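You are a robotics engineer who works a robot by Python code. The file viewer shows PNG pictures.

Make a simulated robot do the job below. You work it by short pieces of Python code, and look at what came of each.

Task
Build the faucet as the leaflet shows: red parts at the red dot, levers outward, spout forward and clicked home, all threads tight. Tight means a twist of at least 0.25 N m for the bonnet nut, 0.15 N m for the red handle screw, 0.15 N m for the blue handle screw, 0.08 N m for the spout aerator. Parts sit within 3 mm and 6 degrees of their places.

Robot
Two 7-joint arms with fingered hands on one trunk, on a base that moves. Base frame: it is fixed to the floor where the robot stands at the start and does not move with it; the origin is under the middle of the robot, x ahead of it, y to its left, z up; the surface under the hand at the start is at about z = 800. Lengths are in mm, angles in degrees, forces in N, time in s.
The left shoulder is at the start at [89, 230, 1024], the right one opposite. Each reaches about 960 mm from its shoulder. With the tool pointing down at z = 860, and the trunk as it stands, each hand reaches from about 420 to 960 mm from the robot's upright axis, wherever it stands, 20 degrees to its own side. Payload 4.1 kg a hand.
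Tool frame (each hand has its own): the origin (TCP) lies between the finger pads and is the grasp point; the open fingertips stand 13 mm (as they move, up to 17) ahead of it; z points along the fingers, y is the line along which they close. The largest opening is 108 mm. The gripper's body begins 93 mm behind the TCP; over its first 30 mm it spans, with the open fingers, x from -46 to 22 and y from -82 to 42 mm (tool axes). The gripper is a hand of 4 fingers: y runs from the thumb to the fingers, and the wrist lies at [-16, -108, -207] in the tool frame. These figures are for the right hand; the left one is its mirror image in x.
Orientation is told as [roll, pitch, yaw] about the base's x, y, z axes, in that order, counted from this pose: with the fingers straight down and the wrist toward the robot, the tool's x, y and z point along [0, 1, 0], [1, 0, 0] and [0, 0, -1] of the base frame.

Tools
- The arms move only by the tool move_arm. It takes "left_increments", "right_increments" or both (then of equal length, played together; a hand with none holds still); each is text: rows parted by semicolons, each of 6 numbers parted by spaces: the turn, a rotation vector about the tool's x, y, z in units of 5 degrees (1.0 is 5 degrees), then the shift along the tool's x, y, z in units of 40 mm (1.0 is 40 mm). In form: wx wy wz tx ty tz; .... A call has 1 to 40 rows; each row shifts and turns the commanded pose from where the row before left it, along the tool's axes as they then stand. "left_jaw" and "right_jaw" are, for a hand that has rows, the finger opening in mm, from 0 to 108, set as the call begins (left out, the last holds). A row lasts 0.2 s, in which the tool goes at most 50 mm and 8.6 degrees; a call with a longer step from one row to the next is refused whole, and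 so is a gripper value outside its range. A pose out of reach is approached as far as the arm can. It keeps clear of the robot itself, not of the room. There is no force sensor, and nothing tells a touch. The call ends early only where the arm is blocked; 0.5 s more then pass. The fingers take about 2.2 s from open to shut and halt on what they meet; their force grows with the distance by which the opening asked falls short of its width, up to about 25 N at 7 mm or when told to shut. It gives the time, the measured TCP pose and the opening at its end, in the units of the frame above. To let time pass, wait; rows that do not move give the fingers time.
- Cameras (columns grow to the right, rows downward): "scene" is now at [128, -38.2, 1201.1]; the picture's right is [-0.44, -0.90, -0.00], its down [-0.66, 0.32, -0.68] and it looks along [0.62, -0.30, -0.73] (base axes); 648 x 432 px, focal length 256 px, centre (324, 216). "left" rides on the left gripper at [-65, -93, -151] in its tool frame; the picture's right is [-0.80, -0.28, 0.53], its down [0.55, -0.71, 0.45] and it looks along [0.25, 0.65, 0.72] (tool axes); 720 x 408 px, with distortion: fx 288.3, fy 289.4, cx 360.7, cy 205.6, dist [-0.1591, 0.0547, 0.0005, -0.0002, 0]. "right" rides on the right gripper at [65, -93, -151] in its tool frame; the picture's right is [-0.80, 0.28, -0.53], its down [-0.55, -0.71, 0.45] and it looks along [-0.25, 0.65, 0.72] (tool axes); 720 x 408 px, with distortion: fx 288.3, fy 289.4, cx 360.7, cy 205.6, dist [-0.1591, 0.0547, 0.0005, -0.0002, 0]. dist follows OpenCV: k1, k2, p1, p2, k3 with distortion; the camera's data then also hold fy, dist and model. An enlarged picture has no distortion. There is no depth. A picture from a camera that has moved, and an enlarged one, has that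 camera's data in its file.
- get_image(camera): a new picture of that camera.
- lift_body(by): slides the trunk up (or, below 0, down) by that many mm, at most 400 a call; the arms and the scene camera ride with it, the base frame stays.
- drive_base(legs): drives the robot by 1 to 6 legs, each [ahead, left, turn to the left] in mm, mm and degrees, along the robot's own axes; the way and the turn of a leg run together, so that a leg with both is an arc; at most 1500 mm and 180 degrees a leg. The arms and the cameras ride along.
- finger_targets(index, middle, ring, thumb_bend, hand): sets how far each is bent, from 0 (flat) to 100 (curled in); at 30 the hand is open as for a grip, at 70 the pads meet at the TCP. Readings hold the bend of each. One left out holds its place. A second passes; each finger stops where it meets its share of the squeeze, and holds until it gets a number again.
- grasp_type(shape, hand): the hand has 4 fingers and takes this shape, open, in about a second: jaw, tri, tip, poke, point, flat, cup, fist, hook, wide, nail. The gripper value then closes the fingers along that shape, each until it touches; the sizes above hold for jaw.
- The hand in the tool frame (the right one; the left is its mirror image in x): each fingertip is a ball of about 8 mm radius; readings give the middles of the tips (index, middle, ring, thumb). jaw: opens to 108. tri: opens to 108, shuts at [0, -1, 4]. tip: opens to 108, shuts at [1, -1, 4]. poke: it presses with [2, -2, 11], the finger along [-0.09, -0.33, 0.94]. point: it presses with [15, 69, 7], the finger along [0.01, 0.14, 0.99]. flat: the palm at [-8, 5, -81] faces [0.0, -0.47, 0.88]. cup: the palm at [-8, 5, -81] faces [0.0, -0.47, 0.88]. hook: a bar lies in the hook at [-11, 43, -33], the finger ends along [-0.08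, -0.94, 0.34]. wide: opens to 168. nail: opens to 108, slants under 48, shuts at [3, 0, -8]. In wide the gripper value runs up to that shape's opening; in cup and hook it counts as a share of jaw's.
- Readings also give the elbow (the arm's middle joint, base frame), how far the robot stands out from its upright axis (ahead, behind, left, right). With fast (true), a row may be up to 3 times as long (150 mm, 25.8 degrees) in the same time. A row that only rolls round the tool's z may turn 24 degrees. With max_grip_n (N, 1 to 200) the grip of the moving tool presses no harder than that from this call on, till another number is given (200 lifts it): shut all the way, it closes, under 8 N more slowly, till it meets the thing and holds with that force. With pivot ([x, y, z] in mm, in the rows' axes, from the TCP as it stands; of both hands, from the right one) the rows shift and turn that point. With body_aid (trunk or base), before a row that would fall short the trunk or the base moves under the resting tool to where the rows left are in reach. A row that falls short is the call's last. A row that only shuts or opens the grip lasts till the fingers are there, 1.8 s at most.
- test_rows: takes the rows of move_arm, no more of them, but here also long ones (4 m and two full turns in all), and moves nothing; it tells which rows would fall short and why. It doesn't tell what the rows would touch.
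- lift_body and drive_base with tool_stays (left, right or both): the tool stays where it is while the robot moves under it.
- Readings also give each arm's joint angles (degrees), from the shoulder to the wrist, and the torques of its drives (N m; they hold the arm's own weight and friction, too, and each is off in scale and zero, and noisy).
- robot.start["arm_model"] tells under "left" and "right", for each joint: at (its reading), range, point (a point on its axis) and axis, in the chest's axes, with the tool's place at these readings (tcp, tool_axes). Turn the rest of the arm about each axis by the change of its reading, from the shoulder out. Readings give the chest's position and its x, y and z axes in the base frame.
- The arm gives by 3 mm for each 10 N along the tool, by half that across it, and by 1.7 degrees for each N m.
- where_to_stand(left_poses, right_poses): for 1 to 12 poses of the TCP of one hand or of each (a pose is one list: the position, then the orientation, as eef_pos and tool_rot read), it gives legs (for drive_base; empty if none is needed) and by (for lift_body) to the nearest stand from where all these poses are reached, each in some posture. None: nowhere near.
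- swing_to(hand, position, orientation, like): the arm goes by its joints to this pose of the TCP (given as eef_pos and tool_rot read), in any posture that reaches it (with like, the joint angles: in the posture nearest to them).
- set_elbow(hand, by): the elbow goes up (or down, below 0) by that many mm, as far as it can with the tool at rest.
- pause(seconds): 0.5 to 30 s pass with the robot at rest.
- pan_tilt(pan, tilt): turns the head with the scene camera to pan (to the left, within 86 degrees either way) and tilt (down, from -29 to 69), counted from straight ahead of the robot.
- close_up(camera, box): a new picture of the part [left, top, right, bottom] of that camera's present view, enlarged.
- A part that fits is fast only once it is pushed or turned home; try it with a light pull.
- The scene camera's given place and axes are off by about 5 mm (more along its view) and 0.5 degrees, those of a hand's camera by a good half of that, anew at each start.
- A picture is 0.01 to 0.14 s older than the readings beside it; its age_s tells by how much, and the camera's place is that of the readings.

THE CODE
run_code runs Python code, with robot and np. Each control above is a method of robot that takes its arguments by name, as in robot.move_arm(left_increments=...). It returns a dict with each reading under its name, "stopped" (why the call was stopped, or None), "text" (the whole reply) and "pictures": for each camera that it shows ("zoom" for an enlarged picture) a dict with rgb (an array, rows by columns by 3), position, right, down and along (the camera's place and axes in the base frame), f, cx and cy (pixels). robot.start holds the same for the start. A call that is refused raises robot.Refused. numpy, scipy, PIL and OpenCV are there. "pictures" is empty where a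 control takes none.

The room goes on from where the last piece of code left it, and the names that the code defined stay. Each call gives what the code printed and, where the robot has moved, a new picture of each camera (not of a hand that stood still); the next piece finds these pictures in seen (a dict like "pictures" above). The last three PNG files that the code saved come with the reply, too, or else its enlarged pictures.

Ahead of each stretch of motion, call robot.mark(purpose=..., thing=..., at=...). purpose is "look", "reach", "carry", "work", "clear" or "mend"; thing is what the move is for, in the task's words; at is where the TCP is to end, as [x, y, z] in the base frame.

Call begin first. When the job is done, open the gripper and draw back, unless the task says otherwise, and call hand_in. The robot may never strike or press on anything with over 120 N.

Request:
begin()

```text
The code runs in /workdir/runs/start0.
time_s: 0.0
left_eef_pos: [673.3, -32.6, 1139.4]
left_tool_rot: [0.1, 0.1, 0.0]
left_opening: 107.6
left_shape: jaw
left_bend: [30.0, 30.0, 30.0, 30.0]
left_fingertips: [[-9.4, 60.8, 4.1], [10.3, 61.8, 3.2], [28.5, 62.5, 0.3], [7.3, -60.7, 2.0]]
left_joint angles: [117.6, 34.4, -66.9, 58.3, -98.6, 92.6, -131.0]
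left_joint torques: [23.94, 7.54, 10.77, -3.59, 0.38, -0.94, -0.13]
left_elbow: [417.3, 259.8, 1224.1]
right_eef_pos: [470.6, -521.6, 1143.7]
right_tool_rot: [0.1, 0.1, 0.0]
right_opening: 107.8
right_shape: jaw
right_bend: [30.0, 30.0, 30.0, 30.0]
right_fingertips: [[9.9, 61.1, 3.8], [-10.0, 62.1, 3.9], [-28.8, 62.1, -0.1], [-7.3, -60.5, 2.0]]
right_joint angles: [17.2, 146.9, -29.4, 88.2, -21.4, 56.6, 155.4]
right_joint torques: [4.73, 12.92, 6.3, -8.48, 1.41, -0.68, -0.01]
right_elbow: [32.8, -462.6, 1304.0]
trunk travel left (down, up): [-500.0, 440.0]
robot x, y, heading: [1.1, 0.8, -0.1]
stands out: [756.0, 289.0, 331.0, 649.0]
chest position: [3.7, -1.3, 993.5]
chest axes: [[1.0, 0.0, -0.0033], [0.0, 1.0, 0.0018], [0.0033, -0.0018, 1.0]]
head pan, tilt: [-26.0, 46.6]
at 0 s; pictures: scene, right, left
```

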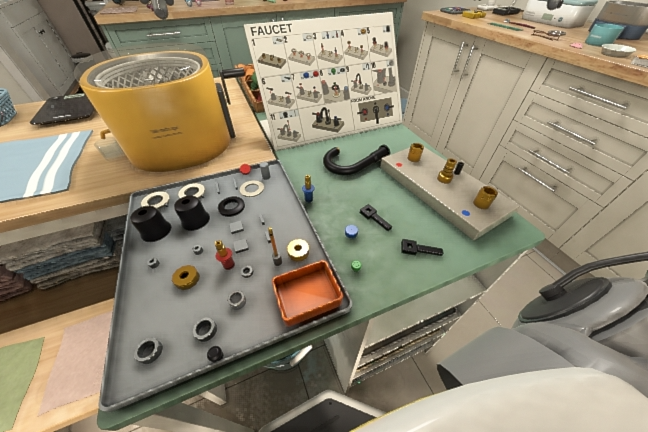

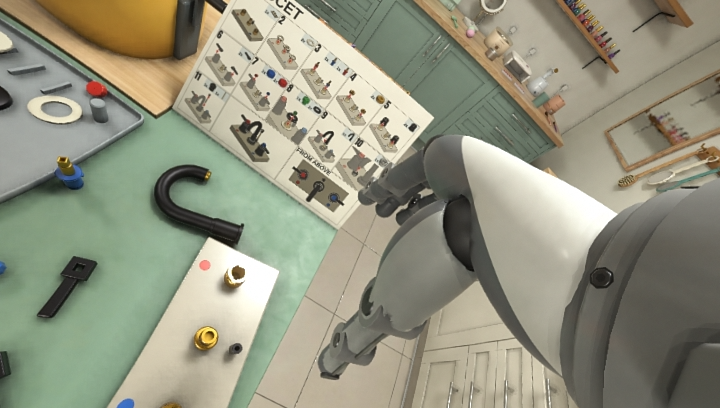

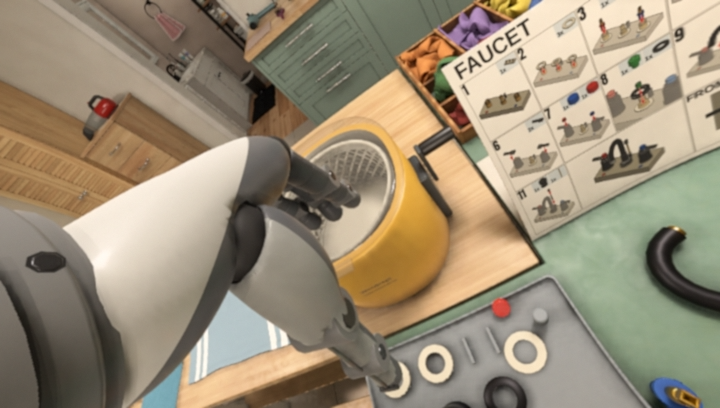

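```python
from PIL import Image
import cv2, json
print(robot.start.keys())
for k,v in robot.start['pictures'].items():
    print(k,{a:(b if a!='rgb' else b.shape) for a,b in v.items()})
print(robot.start['arm_model'])
def cu(cam,box,name=None):
    r=robot.close_up(camera=cam,box=box)
    p=r['pictures']['zoom']
    if name: Image.fromarray(p['rgb']).save(name)
    return p
p=cu('scene',[240,5,410,150],'a.png')
print(p['rgb'].shape)
p=cu('scene',[245,20,330,85],'b.png')
p=cu('scene',[315,15,400,80],'c.png')
```

```text
dict_keys(['stopped', 'text', 'time_s', 'left_eef_pos', 'left_tool_rot', 'left_opening', 'left_shape', 'left_bend', 'left_fingertips', 'left_joint angles', 'left_joint torques', 'left_elbow', 'right_eef_pos', 'right_tool_rot', 'right_opening', 'right_shape', 'right_bend', 'right_fingertips', 'right_joint angles', 'right_joint torques', 'right_elbow', 'trunk travel left (down, up)', 'robot x, y, heading', 'stands out', 'chest position', 'chest axes', 'head pan, tilt', 'pictures', 'arm_model'])
scene {'position': array([ 128. ,  -38.2, 1201.1]), 'right': array([-4.376e-01, -8.992e-01, -2.000e-04]), 'down': array([-0.6557,  0.3192, -0.6843]), 'along': array([ 0.6153, -0.2993, -0.7292]), 'f': 256.2, 'cx': 324.0, 'cy': 216.0, 'age_s': 0.032, 'rgb': (432, 648, 3)}
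right {'position': array([ 376.5, -455. , 1294.9]), 'right': array([ 0.2854, -0.7983,  0.5304]), 'down': array([-0.7062, -0.5493, -0.4467]), 'along': array([ 0.6479, -0.2471, -0.7204]), 'f': 288.3, 'cx': 360.7, 'cy': 205.6, 'fy': 289.4, 'dist': array([-0.1591,  0.0547,  0.0005, -0.0002,  0.    ]), 'model': 'radial', 'age_s': 0.022, 'rgb': (408, 720, 3)}
left {'position': array([ 580.8,  -98.4, 1290.9]), 'right': array([-0.2833, -0.7974, -0.5327]), 'down': array([-0.707 ,  0.549 , -0.4458]), 'along': array([ 0.648 ,  0.2503, -0.7193]), 'f': 288.3, 'cx': 360.7, 'cy': 205.6, 'fy': 289.4, 'dist': array([-0.1591,  0.0547,  0.0005, -0.0002,  0.    ]), 'model': 'radial', 'age_s': 0.035, 'rgb': (408, 720, 3)}
{'left': {'at': [117.63, 34.38, -66.94, 58.28, -98.62, 92.58, -130.99], 'range': [[-66.0, 170.0], [-23.0, 147.0], [-147.0, 147.0], [2.0, 144.0], [-164.0, 164.0], [-115.0, 115.0], [-172.0, 172.0]], 'point': [[66.7, 167.4, 0.2], [85.9, 231.7, 30.6], [182.9, 249.2, 89.5], [411.1, 259.1, 233.2], [485.0, 199.9, 289.7], [556.8, -12.0, 357.6], [590.1, -12.1, 313.9]], 'axis': [[0.001, -0.9559, -0.2938], [-0.4666, -0.2603, 0.8453], [-0.8447, -0.1523, -0.5132], [0.5321, -0.1339, -0.836], [-0.494, 0.7529, -0.435], [0.6001, 0.6572, 0.456], [-0.6063, 0.0019, 0.7952]], 'slides': [False, False, False, False, False, False, False], 'tcp': [666.2, -28.7, 151.3], 'tool_axes': [[-0.0002, 1.0, -0.0026], [1.0, 0.0002, 0.0057], [0.0057, -0.0026, -1.0]]}, 'right': {'at': [17.17, 146.87, -29.4, 88.16, -21.4, 56.62, 155.42], 'range': [[-66.0, 170.0], [-23.0, 147.0], [-147.0, 147.0], [2.0, 144.0], [-164.0, 164.0], [-115.0, 115.0], [-172.0, 172.0]], 'point': [[66.7, -163.9, 0.8], [73.1, -237.2, 1.9], [51.2, -300.8, 95.0], [29.7, -459.5, 312.2], [121.7, -513.4, 340.2], [353.7, -532.1, 361.7], [387.1, -532.3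, 317.9]], 'axis': [[-0.001, -0.9548, 0.2972], [-0.9545, -0.0878, -0.2851], [-0.1912, -0.5535, 0.8106], [0.2691, 0.7646, 0.5856], [0.9373, -0.3477, 0.0233], [0.3313, 0.9099, 0.2496], [0.6059, -0.0024, -0.7956]], 'slides': [False, False, False, False, False, False, False], 'tcp': [463.0, -516.5, 155.2], 'tool_axes': [[0.0004, 1.0, -0.0027], [1.0, -0.0004, 0.0051], [0.0051, -0.0027, -1.0]]}}
(432, 648, 3)
at 0 s; pictures: a.png, b.png, c.png
```

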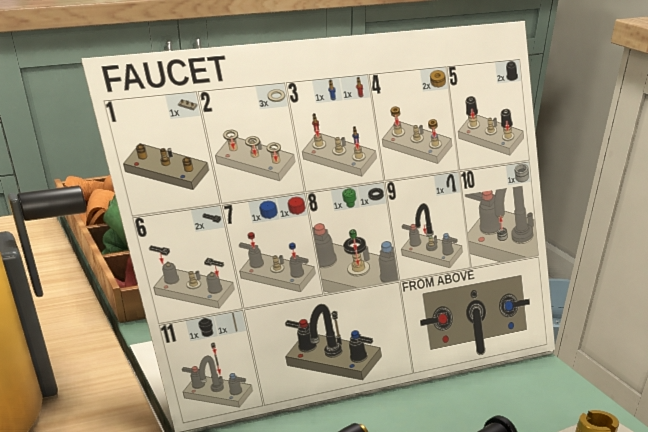

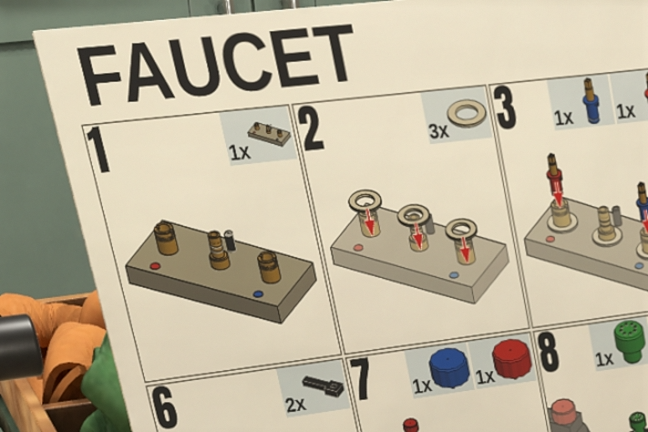

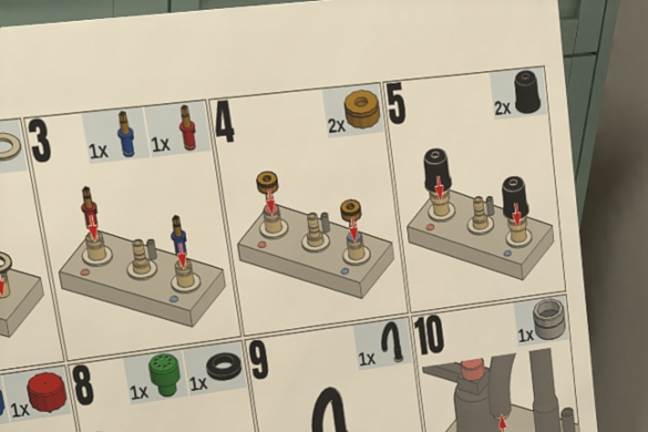

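```python
def montage(ims,cols,name):
    h=max(i.shape[0] for i in ims); w=max(i.shape[1] for i in ims)
    rows=(len(ims)+cols-1)//cols
    M=np.zeros((rows*h,cols*w,3),np.uint8)
    for k,i in enumerate(ims):
        r,c=divmod(k,cols); M[r*h:r*h+i.shape[0],c*w:c*w+i.shape[1]]=i
    Image.fromarray(M).save(name)
def cuc(cam,cx,cy,w,name=None):
    asp = 432/648 if cam=='scene' else 408/720
    return cu(cam,[cx-w/2,cy-w*asp/2,cx+w/2,cy+w*asp/2],name)
montage([cuc('scene',x,y,54)['rgb'] for x,y in [(278,50),(304,48),(329,46),(354,44)]],2,'a.png')
montage([cuc('scene',x,y,54)['rgb'] for x,y in [(382,42),(287,92),(311,88),(335,84)]],2,'b.png')
montage([cuc('scene',x,y,60)['rgb'] for x,y in [(360,80),(385,76),(290,128),(328,118)]],2,'c.png')
```

```text
at 0 s; pictures: a.png, b.png, c.png
```

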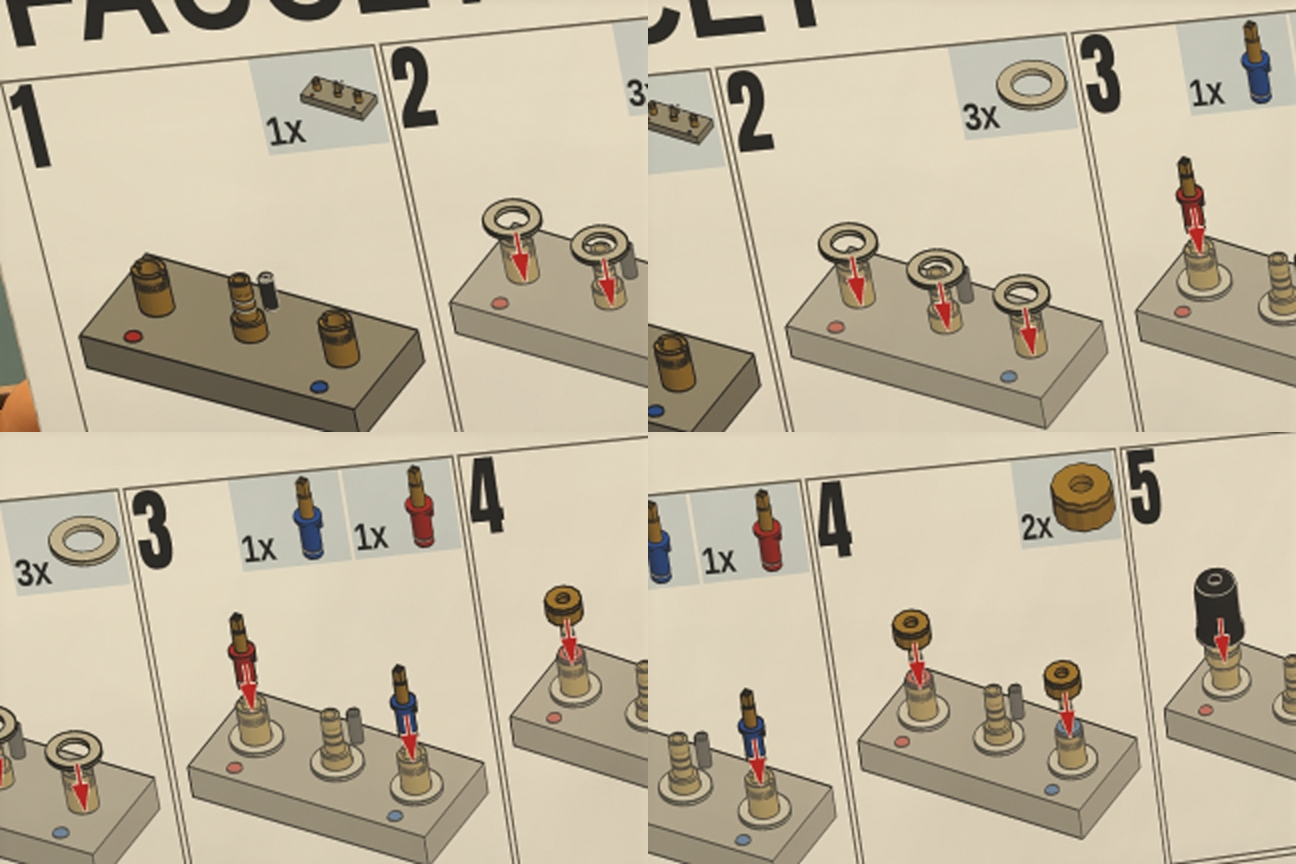

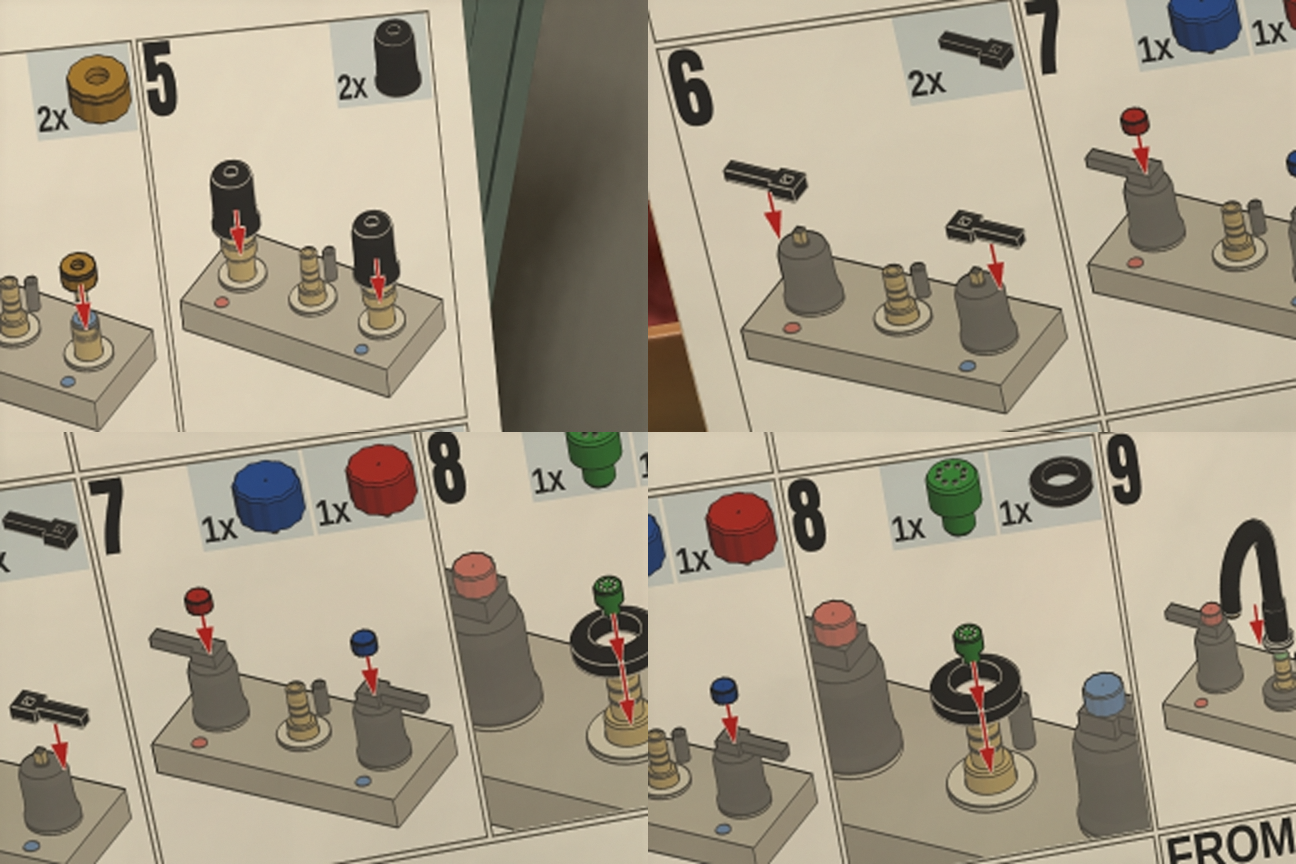

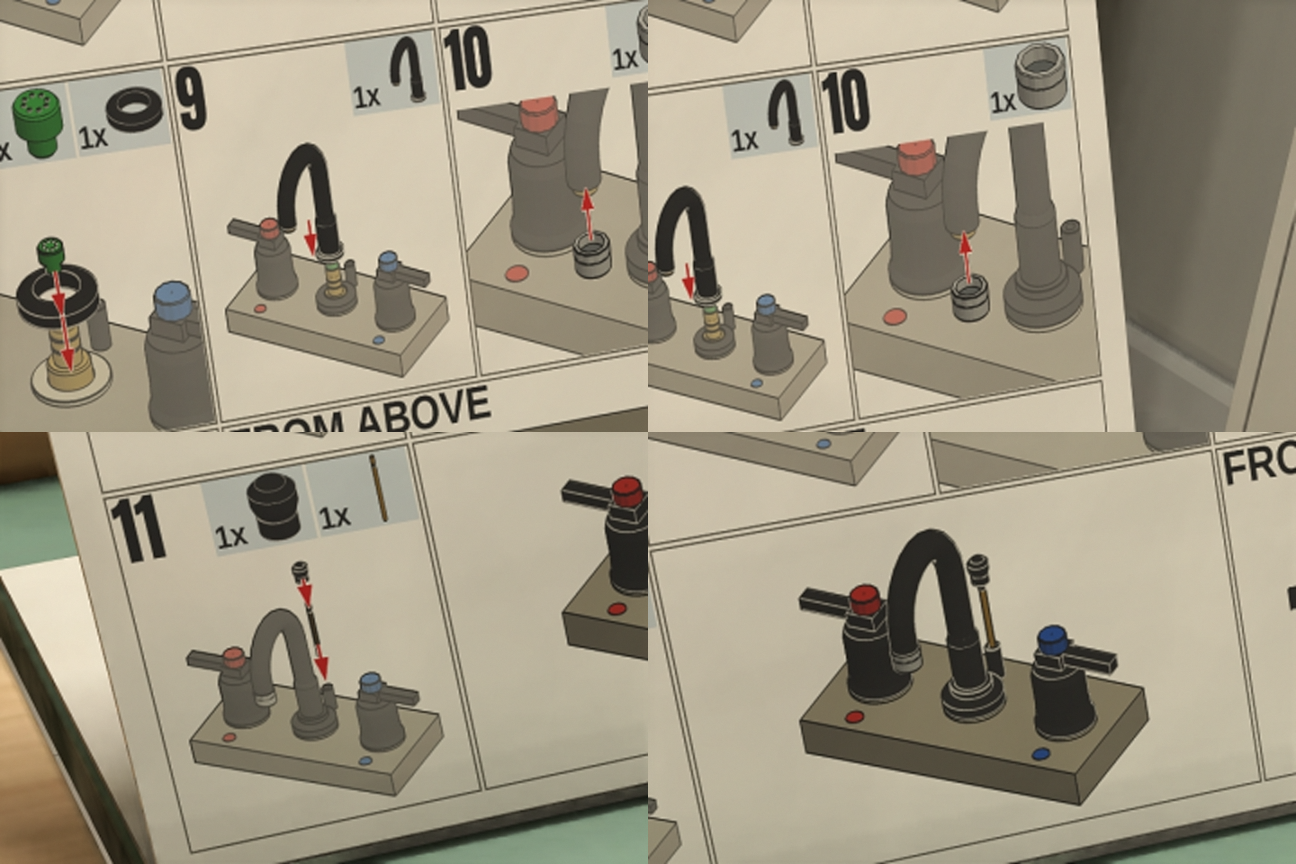

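```python
montage([cuc('scene',x,y,w)['rgb'] for x,y,w in [(376,110,60),(450,185,160),(200,200,130),(250,190,100)]],2,'a.png')
montage([cuc('scene',x,y,w)['rgb'] for x,y,w in [(195,265,110),(265,250,100),(195,330,140),(375,235,140)]],2,'b.png')
montage([cuc('scene',x,y,w)['rgb'] for x,y,w in [(350,165,110),(416,152,54),(452,172,54),(484,197,54)]],2,'c.png')
```

```text
at 0 s; pictures: a.png, b.png, c.png
```

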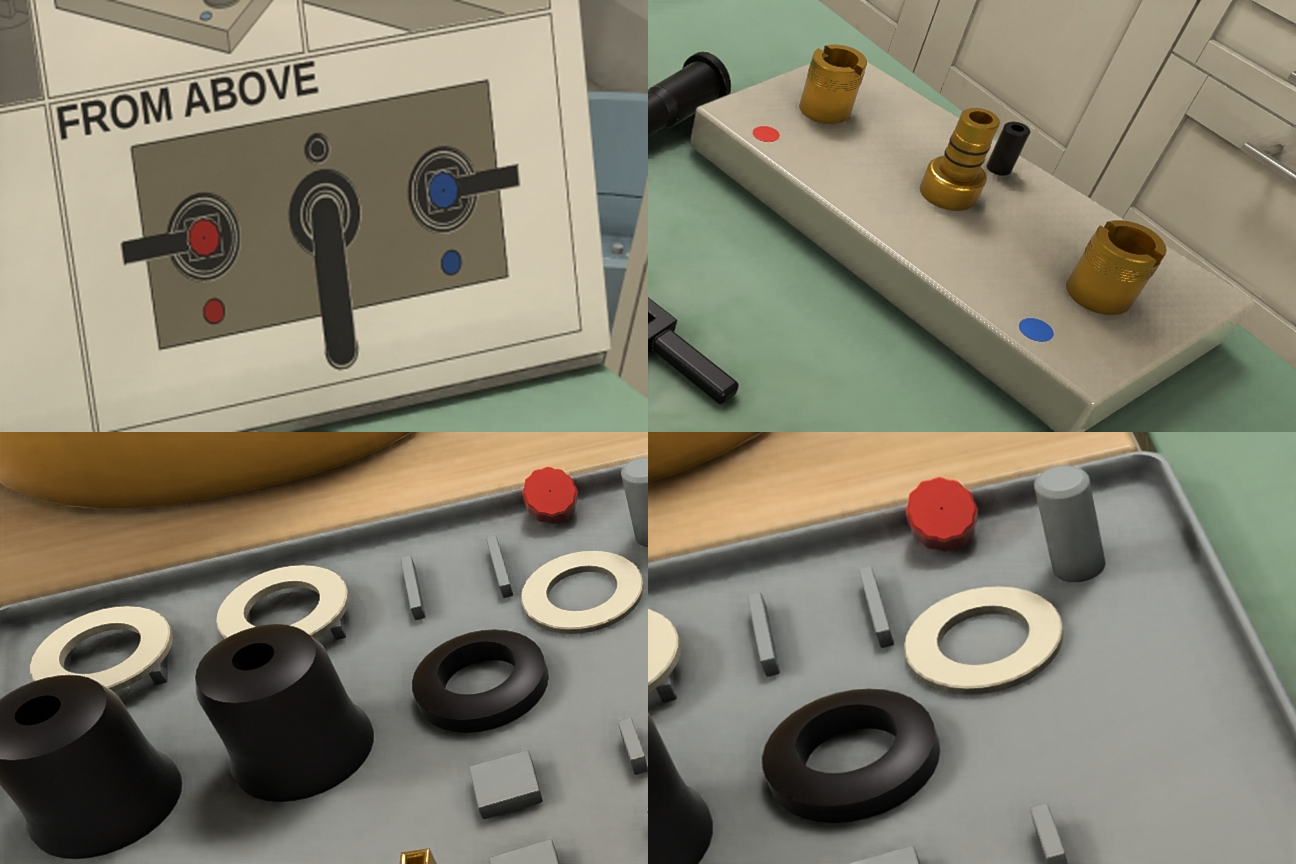

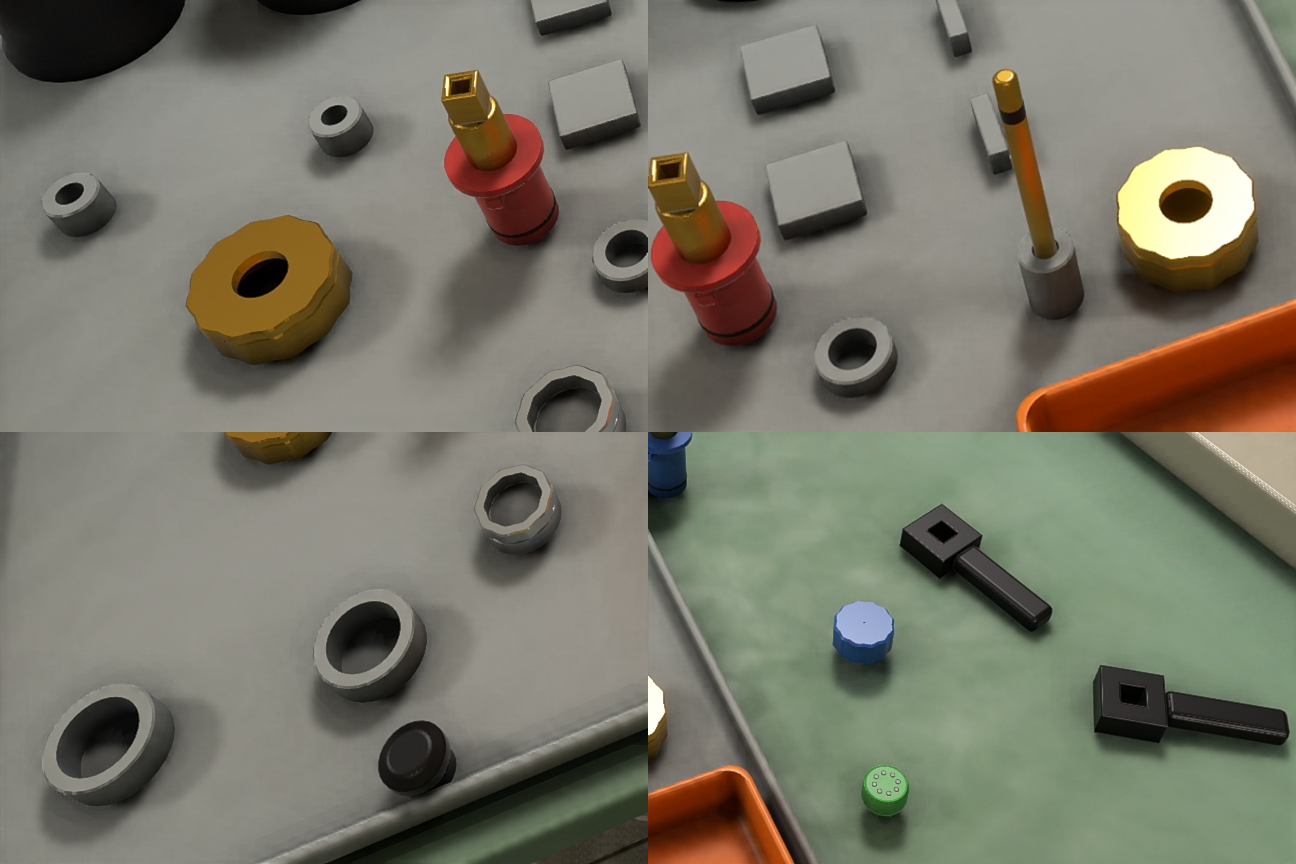

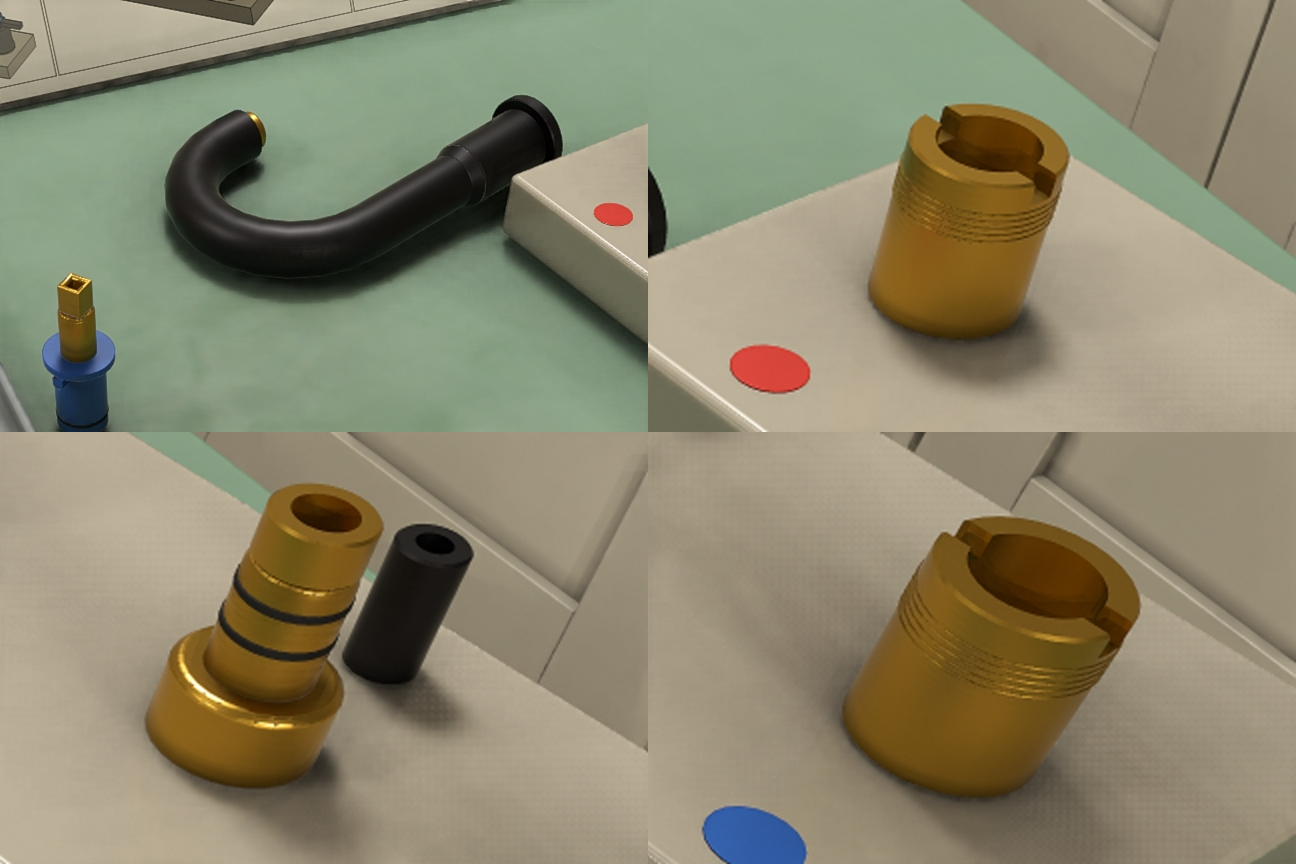

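```python
def ray(p,u,v):
    if 'dist' in p and p.get('dist') is not None and np.any(p['dist']):
        K=np.array([[p['f'],0,p['cx']],[0,p.get('fy',p['f']),p['cy']],[0,0,1]])
        x,y=cv2.undistortPointsIter(np.array([[[u,v]]],float),K,np.array(p['dist']),None,None,(3,100,1e-9))[0,0]
    else:
        x=(u-p['cx'])/p['f']; y=(v-p['cy'])/p.get('fy',p['f'])
    d=np.array(p['along'])+x*np.array(p['right'])+y*np.array(p['down'])
    return np.array(p['position'],float),d/np.linalg.norm(d)
def proj(p,X):
    X=np.atleast_2d(np.array(X,float))-p['position']
    c=np.stack([X@p['right'],X@p['down'],X@p['along']],1)
    x=c[:,0]/c[:,2]; y=c[:,1]/c[:,2]
    if 'dist' in p and p.get('dist') is not None and np.any(p['dist']):
        k1,k2,p1,p2,k3=p['dist']; r2=x*x+y*y; g=1+k1*r2+k2*r2*r2+k3*r2**3
        x,y=x*g+2*p1*x*y+p2*(r2+2*x*x), y*g+p1*(r2+2*y*y)+2*p2*x*y
    return np.stack([p['f']*x+p['cx'],p.get('fy',p['f'])*y+p['cy']],1).squeeze()
def onz(p,u,v,z):
    o,d=ray(p,u,v); return o+d*(z-o[2])/d[2]
def tri(*obs):
    A=np.zeros((3,3)); b=np.zeros(3); rs=[]
    for p,u,v in obs:
        o,d=ray(p,u,v); M=np.eye(3)-np.outer(d,d); A+=M; b+=M@o; rs.append((o,M))
    X=np.linalg.solve(A,b)
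    return X,[float(np.linalg.norm(M@(X-o))) for o,M in rs]
np.set_printoptions(precision=2,suppress=True,linewidth=150)
S0=robot.start['pictures']
R1=cuc('right',215,310,220); R2=cuc('right',70,130,200); L1=cuc('left',490,345,220); R3=cuc('right',200,210,150)
print({a:(b if a!='rgb' else b.shape) for a,b in R1.items()})
montage([R1['rgb'],R2['rgb'],L1['rgb'],R3['rgb']],2,'a.png')
```

```text
Traceback (most recent call last):
  File "code4", line 28, in <module>
    R1=cuc('right',215,310,220); R2=cuc('right',70,130,200); L1=cuc('left',490,345,220); R3=cuc('right',200,210,150)
                                    ~~~^^^^^^^^^^^^^^^^^^^^
  File "code2", line 11, in cuc
    return cu(cam,[cx-w/2,cy-w*asp/2,cx+w/2,cy+w*asp/2],name)
  File "code1", line 9, in cu
    r=robot.close_up(camera=cam,box=box)
Refused: -30.0 is not a number from 0 to 720
at 0 s; pictures: 029_zoom.png
```

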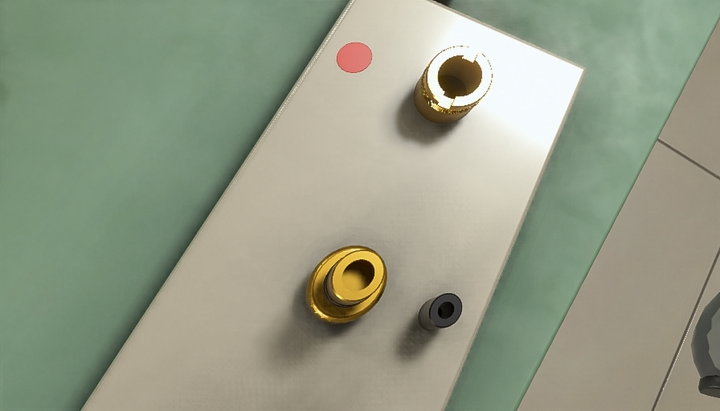

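```python
def cuc(cam,cx,cy,w,name=None):
    W,H=(648,432) if cam=='scene' else (720,408)
    h=w*H/W
    x0=min(max(cx-w/2,0),W-w); y0=min(max(cy-h/2,0),H-h)
    return cu(cam,[float(x0),float(y0),float(min(W,x0+w)),float(min(H,y0+h))],name)
R2=cuc('right',70,130,200); L1=cuc('left',490,345,220); R3=cuc('right',200,210,150)
print({a:(b if a!='rgb' else b.shape) for a,b in R1.items()})
montage([R1['rgb'],R2['rgb'],L1['rgb'],R3['rgb']],2,'a.png')
```

```text
{'position': array([ 376.5, -455. , 1294.9]), 'right': array([ 0.29, -0.8 ,  0.53]), 'down': array([-0.71, -0.55, -0.45]), 'along': array([ 0.65, -0.25, -0.72]), 'f': 816.9, 'cx': 819.8, 'cy': -119.6, 'age_s': 0.022, 'rgb': (411, 720, 3)}
at 0 s; pictures: a.png
```

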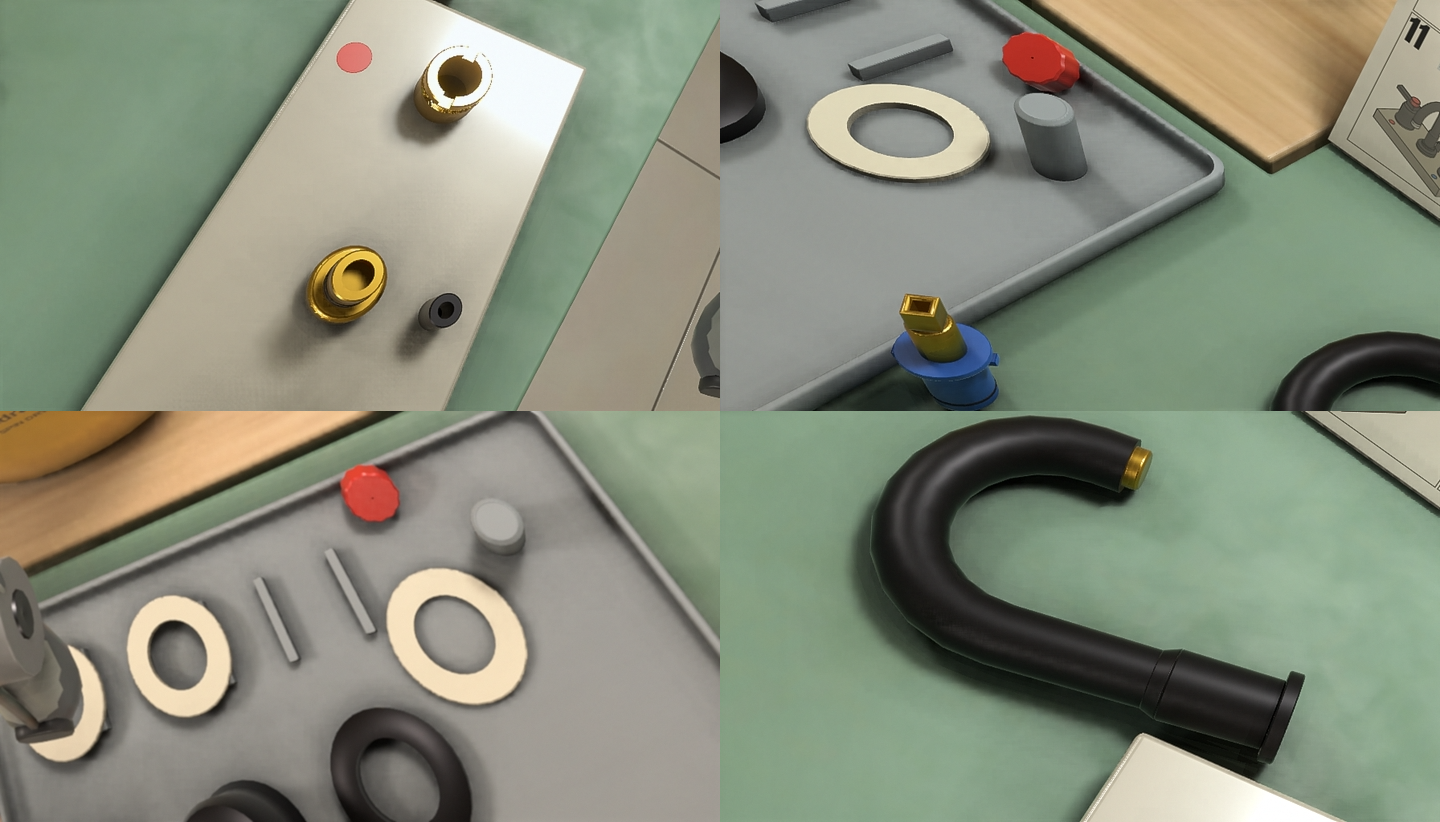

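```python
A=cuc('scene',450,185,160); B=cuc('scene',250,190,100); C=cuc('scene',350,165,110); D=cuc('scene',200,200,130)
print('red dot',tri((A,118,134),(R1,354,57)))
print('red post top',tri((A,192,57),(R1,460,76)))
print('mid post top',tri((A,332,118),(R1,357,275)))
print('guide top',tri((A,369,127),(R1,446,309)))
print('corner',tri((A,45,107),(R3,1141-720,735-411)))
print('red screw',tri((B,941-648,508-432),(R2,1032-720,57),(L1,372,498-411)))
print('peg top',tri((B,1062-648,480-432),(R2,1044-720,109),(L1,495,521-411)))
print('washer',tri((B,984-648,635-432),(R2,899-720,130),(L1,456,635-411)))
print('blue top',tri((C,74,283),(R2,920-720,304)))
print('washer2',tri((D,283,603-432),(L1,179,655-411)))
```

```text
red dot (array([ 509.03, -420.37,  839.3 ]), [3.159177471611683, 3.1591774716115553])
red post top (array([ 513.38, -467.23,  875.56]), [2.9907058873281014, 2.9907058873281827])
mid post top (array([ 421.06, -476.67,  887.87]), [3.690892078229143, 3.6908920782291363])
guide top (array([ 425.46, -517.79,  866.84]), [4.041973669588834, 4.041973669588846])
corner (array([ 551.19, -400.04,  837.38]), [1.3102289011571484, 1.3102289011573054])
red screw (array([673.86, -85.17, 824.35]), [4.419921738458832, 0.5546289444045603, 4.873132593771598])
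peg top (array([ 640.12, -125.57,  845.53]), [4.705029278345721, 0.5914742967973595, 5.162913796885307])
washer (array([610.7 , -82.33, 811.73]), [4.097212037788147, 0.47374782148600747, 4.424152990254777])
blue top (array([ 524.39, -191.71,  871.17]), [1.630460345769178, 1.6304603457693831])
washer2 (array([648.04,  42.28, 822.12]), [3.971788489485042, 3.9717884894850712])
at 0 s; pictures: 034_zoom.png, 035_zoom.png, 036_zoom.png
```

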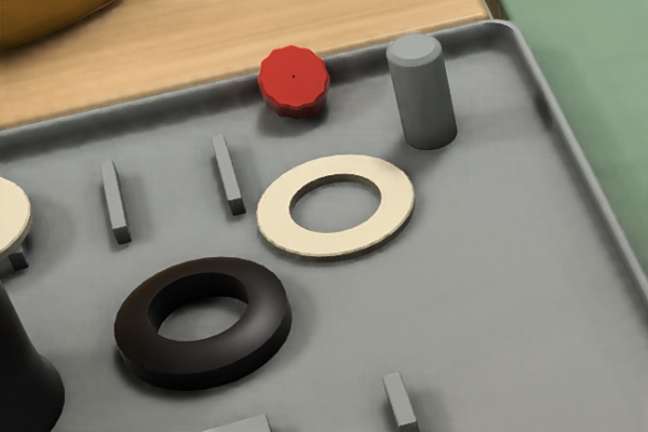

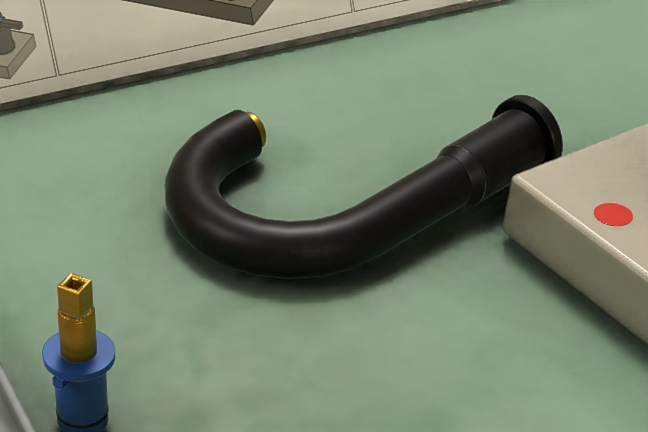

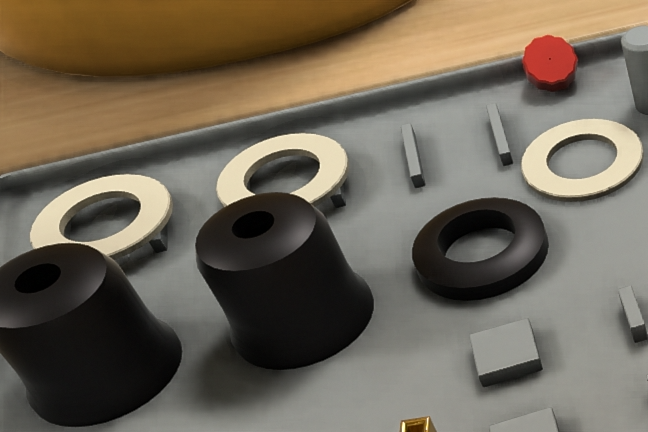

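```python
import time
from scipy.spatial.transform import Rotation as Rot
from scipy.optimize import least_squares
S=S0['scene']
for n,(u,v) in dict(tab_nl=(100,428),tab_nr=(545,240),tray_nl=(101,408),tray_nr=(352,312),tray_fl=(131,192),tray_fr=(279,161),leaf_l=(275,150),leaf_r=(402,123),box1=(273,277),box2=(326,260),box3=(342,300),box4=(286,324)).items():
    print(n,onz(S,u,v,805))
for n,(u,v,z) in dict(w1=(154,200,820),w2=(191,191,820),w3=(252,188,811),bell1=(142,214,865),bell2=(186,204,865),ring=(231,205,818),nut1=(185,276,826),nut2=(298,247,826),red=(219,244,874),rod=(270,229,890),aer=(237,298,824),knob=(214,353,828),green=(356,265,823),bluescr=(351,230,823),lev1=(369,211,815),lev2=(409,246,815),bluepost=(489,191,872)).items():
    print(n,onz(S,u,v,z))
print(robot.start['text'][:300])
print([m for m in dir(robot) if not m.startswith('_')])
```

```text
tab_nl [267.24 191.46 805.  ]
tab_nr [ 216.06 -559.89  805.  ]
tray_nl [289.01 192.28 805.  ]
tray_nr [ 257.31 -149.91  805.  ]
tray_fl [727.49 169.21 805.  ]
tray_fr [ 694.62 -180.98  805.  ]
leaf_l [ 749.8  -188.33  805.  ]
leaf_r [ 721.16 -605.69  805.  ]
box1 [370.56 -57.87 805.  ]
box2 [ 361.56 -155.85  805.  ]
box3 [ 281.51 -145.29  805.  ]
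box4 [285.17 -50.41 805.  ]
w1 [653.63 115.85 820.  ]
w2 [649.57  40.26 820.  ]
w3 [610.85 -86.78 811.  ]
bell1 [560.5 118.3 865. ]
bell2 [553.15  43.82 865.  ]
ring [567.25 -30.86 818.  ]
nut1 [422.88  72.86 826.  ]
nut2 [ 396.11 -116.47  826.  ]
red [422.17   4.16 874.  ]
rod [402.6  -76.31 890.  ]
aer [348.35   4.84 824.  ]
knob [282.19  49.52 828.  ]
green [ 319.33 -192.31  823.  ]
bluescr [ 391.05 -223.95  823.  ]
lev1 [ 425.3  -288.17  815.  ]
lev2 [ 315.63 -305.45  815.  ]
bluepost [ 325.42 -489.99  872.  ]
time_s: 0.0
left_eef_pos: [673.3, -32.6, 1139.4]
left_tool_rot: [0.1, 0.1, 0.0]
left_opening: 107.6
left_shape: jaw
left_bend: [30.0, 30.0, 30.0, 30.0]
left_fingertips: [[-9.4, 60.8, 4.1], [10.3, 61.8, 3.2], [28.5, 62.5, 0.3], [7.3, -60.7, 2.0]]
left_joint angles: [117.6, 34.4, -66.9, 58.3, -98.6, 9
['Refused', 'start']
at 0 s; pictures: none, as the robot has not moved
```

```python
R0=np.array([[0,1,0],[1,0,0],[0,0,-1.]]).T
def RM(rpy): return Rot.from_euler('xyz',rpy,degrees=True).as_matrix()@R0
def RPY(R): return Rot.from_matrix(R@R0.T).as_euler('xyz',degrees=True)
AM=robot.start['arm_model']
def rod_(a,t):
    K=np.array([[0,-a[2],a[1]],[a[2],0,-a[0]],[-a[1],a[0],0]]); return np.eye(3)+np.sin(t)*K+(1-np.cos(t))*K@K
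_m={}
for h in AM:
    m=AM[h]; ax=np.array(m['axis']); ax/=np.linalg.norm(ax,axis=1)[:,None]
    U,_,Vt=np.linalg.svd(np.array(m['tool_axes']).T)
    _m[h]=dict(at=np.array(m['at']),pt=np.array(m['point']),ax=ax,tcp=np.array(m['tcp']),R=U@Vt,rng=np.array(m['range']))
def fk(h,q,chest=None,full=False):
    m=_m[h]; R=np.eye(3); t=np.zeros(3); P=[];Ax=[]
    for i in range(7):
        P.append(R@m['pt'][i]+t); Ax.append(R@m['ax'][i])
        Ri=rod_(m['ax'][i],np.radians(q[i]-m['at'][i]))
        t=t+R@(m['pt'][i]-Ri@m['pt'][i]); R=R@Ri
    p=R@m['tcp']+t; Rt=R@m['R']
    if chest is None: chest=CH
    cp,cR=chest
    P=np.array(P)@cR.T+cp; Ax=np.array(Ax)@cR.T; p=cR@p+cp; Rt=cR@Rt
    return (p,Rt,P,Ax) if full else (p,Rt)
def chest_of(r): return (np.array(r['chest position']),np.array(r['chest axes']).T)
CH=chest_of(robot.start)
for h in ['left','right']:
    p,R=fk(h,robot.start[h+'_joint angles']); print(p,RPY(R))
def ik(h,p,R,q0,chest=None,margin=3,it=60):
    m=_m[h]; q=np.array(q0,float); lo=m['rng'][:,0]+margin; hi=m['rng'][:,1]-margin
    for k in range(it):
        pp,RR,P,Ax=fk(h,q,chest,True)
        e=np.r_[(p-pp)/300,Rot.from_matrix(R@RR.T).as_rotvec()]
        if np.linalg.norm(e)<5e-4: return q,True
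        J=np.vstack([np.cross(Ax,pp-P).T/300,Ax.T]); act=np.ones(7)
        for _ in range(3):
            Jw=J*act; dq=Jw.T@np.linalg.solve(Jw@Jw.T+1e-3*np.eye(6),e)
            bad=((q<=lo+1e-6)&(dq<0))|((q>=hi-1e-6)&(dq>0))
            if not bad.any(): break
            act[bad]=0
        dq*=min(1,0.3/ (np.abs(dq).max()+1e-9))
        q=np.clip(q+np.degrees(dq),lo,hi)
    return q,False
def ikall(h,p,R,chest=None,n=25,seed=0):
    rs=np.random.RandomState(seed); m=_m[h]; out=[]
    for k in range(n):
        q,ok=ik(h,np.array(p,float),R,rs.uniform(m['rng'][:,0],m['rng'][:,1]),chest)
        if ok: out.append(q)
    return out
def yawrange(h,p,q,y0,chest=None,tilt=np.eye(3)):
    res=[]
    for s in (-1,1):
        qq=q.copy(); y=y0
        while abs(y-y0)<360:
            q2,ok=ik(h,np.array(p,float),rod_([0,0,1],np.radians(y+5*s))@tilt@R0,qq,chest)
            if not ok or np.abs(q2-qq).max()>25: break
            qq=q2;y+=5*s
        res.append(y)
    return res
qr=np.array(robot.start['right_joint angles']); ql=np.array(robot.start['left_joint angles'])
pts=dict(redpost=(513,-467,880),mid=(421,-477,880),bluepost=(325,-489,880),w1=(653,116,820),w3=(611,-85,810),nut1=(423,73,820),nut2=(396,-116,820),aer=(348,5,820),knob=(282,50,820),green=(319,-192,820),lev2=(315,-305,815))
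for n,p in pts.items():
    for h,q0 in (('right',qr),('left',ql)):
        q,ok=ik(h,np.array(p,float),RM([0,0,0]),q0,it=200)
        print(n,h,ok,q.round(0),yawrange(h,p,q,0) if ok else None)
```

```text
[ 670.27  -30.17 1142.48] [-0.07 -0.09 -0.01]
[ 467.14 -517.84 1146.39] [-0.09 -0.12  0.01]
redpost right True [ -8. 138. -23. 111. -35.  15. 167.] [-5, 135]
redpost left False [ 131.  -20. -101.   28.  -72.   68. -103.] None
mid right True [ 20. 140. -52. 124. -40.  15. 163.] [-5, 360]
mid left False [136. -20. -91.  35. -79.  74. -91.] None
bluepost right False [ 62. 144. -84. 129. -61.  31. 169.] None
bluepost left False [ 155.  -20. -105.   44.  -51.   65.  -85.] None
w1 right False [-63. 144.  69. 132.  59. -39. 102.] None
w1 left True [  88.   55.  -75.  100. -116.   72. -111.] [-40, 325]
w3 right False [-59. 144.  35. 115. -24.  -8. 169.] None
w3 left True [  97.   28.  -80.   90. -117.   80.  -94.] [-55, 125]
nut1 right False [-63. 144.  76. 141.  73. -48. 101.] None
nut1 left True [  95.   49.  -76.  137. -114.   93.  -71.] [-65, 295]
nut2 right False [-33. 144.   6. 141. -23. -16. 169.] None
nut2 left True [ 106.   18.  -78.  115. -110.   96.  -61.] [-85, 360]
aer right False [-46. 144.  24. 141. -19. -15. 169.] None
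aer left True [ 103.   29.  -77.  138. -108.  101.  -50.] [-10, 285]
knob right False [-52. 144.  31. 141. -20. -12. 169.] None
knob left False [ 101.   20.  -71.  141. -100.  112.  -41.] None
green right False [-19. 144. -12. 141. -30.  -4. 169.] None
green left True [ 114.    2.  -76.  107. -105.   99.  -52.] [-95, 360]
lev2 right False [  0. 144. -39. 141. -41.  -1. 169.] None
lev2 left True [ 118.  -11.  -75.   84. -106.   95.  -62.] [-95, 50]
at 0 s; pictures: none, as the robot has not moved
```

```python
def marg(h,q):
    r=_m[h]['rng']; return np.minimum(q-r[:,0],r[:,1]-q).min()
t=time.time()
for n in ['redpost','bluepost','nut2','green']:
    for y in (-90,-45,0,45,90,135):
        sols=ikall('right',pts[n],RM([0,0,y]),n=20)
        sols.sort(key=lambda q:-marg('right',q))
        print(n,y,len(sols))
        shown=[]
        for q in sols:
            if any(np.abs(q-s).max()<50 for s in shown): continue
            shown.append(q)
            print('    ',q.round(0),round(marg('right',q)),'elbow',fk('right',q,None,True)[2][3].round(0))
            if len(shown)>2:break
print(time.time()-t)
```

```text
redpost -90 13
     [-48. 135.  44. 121.  89. -90. 142.] 12 elbow [ 216. -517. 1207.]
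     [ 75. -12.  65. 105. -87. -92.  17.] 11 elbow [ 431. -104.  886.]
     [  99.   91.  -97.  129.   81. -106.  144.] 9 elbow [ 230. -569. 1140.]
redpost -45 13
     [  47.   98.  -32.  115. -111.   89. -103.] 26 elbow [ 162. -605. 1078.]
     [ -46.  121.   48.  109. -103.   72.  -99.] 20 elbow [ 150. -569. 1168.]
     [ 84.  -9.  75. 116. -66. -92. -37.] 14 elbow [ 447. -103.  943.]
redpost 0 15
     [-23. 104.  25. 128.  77. -55.  46.] 16 elbow [  85. -610. 1091.]
     [  96.  111.  -98.  110.  -86.   49. -160.] 12 elbow [  97. -600. 1127.]
     [   8.   86.   14.  107. -100.   76. -161.] 11 elbow [ 122. -619.  978.]
redpost 45 13
     [-25. 114.  25. 110. 131. -48. -32.] 33 elbow [ 112. -587. 1148.]
     [-19. 126.  -9.  99. -12.  42. 104.] 21 elbow [ 130. -557. 1199.]
     [  23.   58.   24.  116.   89. -108.  -12.] 7 elbow [ 214. -560.  835.]
redpost 90 11
     [ 40.  85. -30.  77. -55.  96.  96.] 19 elbow [ 208. -601. 1003.]
     [121.  30. 130.  98.  59.  99.   4.] 16 elbow [ 414. -282. 1223.]
     [ 119.   92. -144.   83.  -22.   75.   71.] 3 elbow [ 203. -568. 1166.]
redpost 135 14
     [119.  27. 132.  86.  38. 102. -26.] 13 elbow [ 425. -266. 1209.]
     [ 114.   80. -141.   72.  -29.   97.   35.] 6 elbow [ 278. -529. 1174.]
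     [  70.   84.  -55.   88.  134. -112. -104.] 3 elbow [ 262. -574. 1066.]
bluepost -90 10
     [  67.   -1.   60.  135.  -83. -102.  -18.] 9 elbow [ 440. -182.  856.]
     [ 119.  117. -109.  135. -104.  111.  -58.] 4 elbow [  63. -602. 1112.]
     [ -54.  104.   66.  129. -101.  112.  -58.] 3 elbow [  65. -605. 1109.]
bluepost -45 7
     [ -34.   80.   62.  135. -109.  103. -114.] 9 elbow [ -12. -615.  978.]
     [ 124.  138. -106.  139. -109.   91. -114.] 5 elbow [ -46. -589. 1031.]
     [  91.    9.   82.  139.  -71. -102.  -78.] 5 elbow [ 475. -203. 1019.]
bluepost 0 2
     [ 104.   24.   97.  129.  -79. -111. -127.] 4 elbow [ 457. -280. 1127.]
bluepost 45 12
     [-43.  74.  66. 132. 116. -79. -22.] 12 elbow [ -59. -602.  963.]
     [114.  30. 105. 136.  70. 108.  -3.] 7 elbow [ 430. -296. 1189.]
     [164.  56. 118. 132.  50.  53.  23.] 6 elbow [ 170. -398. 1365.]
bluepost 90 12
     [135.  40. 120. 121.  41.  84. -14.] 23 elbow [ 340. -329. 1299.]
     [-43.  89.  59. 118. 137. -91. -67.] 23 elbow [   4. -616. 1035.]
     [ 41. 127. -69. 108. -25.  74.  65.] 20 elbow [  24. -565. 1190.]
bluepost 135 13
     [132.  33. 124. 115.  23.  81. -41.] 23 elbow [ 366. -283. 1287.]
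     [ 25. 115. -40. 102. -41.  99.  44.] 16 elbow [  87. -591. 1149.]
     [ 120.   23.  131.  103. -141.  -91.  144.] 16 elbow [ 428. -242. 1205.]
nut2 -90 5
     [ 139.   27. -133.  120.  -56.   67.  -13.] 14 elbow [ 350. -189. 1305.]
     [ 137.   31. -117.  139.  122.  -70. -168.] 4 elbow [ 354. -209. 1303.]
nut2 -45 3
     [ 99.  42. -82. 133. -97. 111. -26.] 4 elbow [ 448. -339. 1114.]
nut2 0 0
nut2 45 4
     [  45.   51.  -22.  140. -109.   94. -147.] 4 elbow [ 337. -493.  862.]
     [ -57.  144.   63.  134. -103.   31. -129.] 3 elbow [ 271. -476. 1208.]
nut2 90 10
     [ 118.   72. -132.  131.  -38.   21.  118.] 13 elbow [ 309. -490. 1202.]
     [ 141.   52. -143.  133. -159.  -16.  -99.] 4 elbow [ 306. -353. 1318.]
     [-62. 142.  67. 141. 118. -26. -21.] 3 elbow [ 270. -490. 1192.]
nut2 135 4
     [ 77.  65. -63. 133. 128. -69. -56.] 11 elbow [ 365. -502. 1045.]
     [ 123.   58. -140.  121.  -14.   46.   62.] 7 elbow [ 354. -411. 1236.]
green -90 3
     [ 98.  48. -89. 138. -75. 107.  18.] 6 elbow [ 434. -376. 1116.]
green -45 0
green 0 0
green 45 0
green 90 3
     [ 122.   93. -140.  141.  -52.   30.  120.] 3 elbow [ 198. -567. 1173.]
     [-63. 124.  50. 135. -47.  34. 120.] 3 elbow [ 178. -567. 1152.]
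green 135 6
     [ 117.   79. -134.  132.  -37.   51.   76.] 12 elbow [ 279. -519. 1191.]
     [ 36.  48. -18. 126. -68. 108. 124.] 7 elbow [ 306. -490.  812.]
     [-46. 144.  52. 136. 160. -50. -95.] 3 elbow [ 246. -468. 1240.]
24.01467800140381
at 0 s; pictures: none, as the robot has not moved
```

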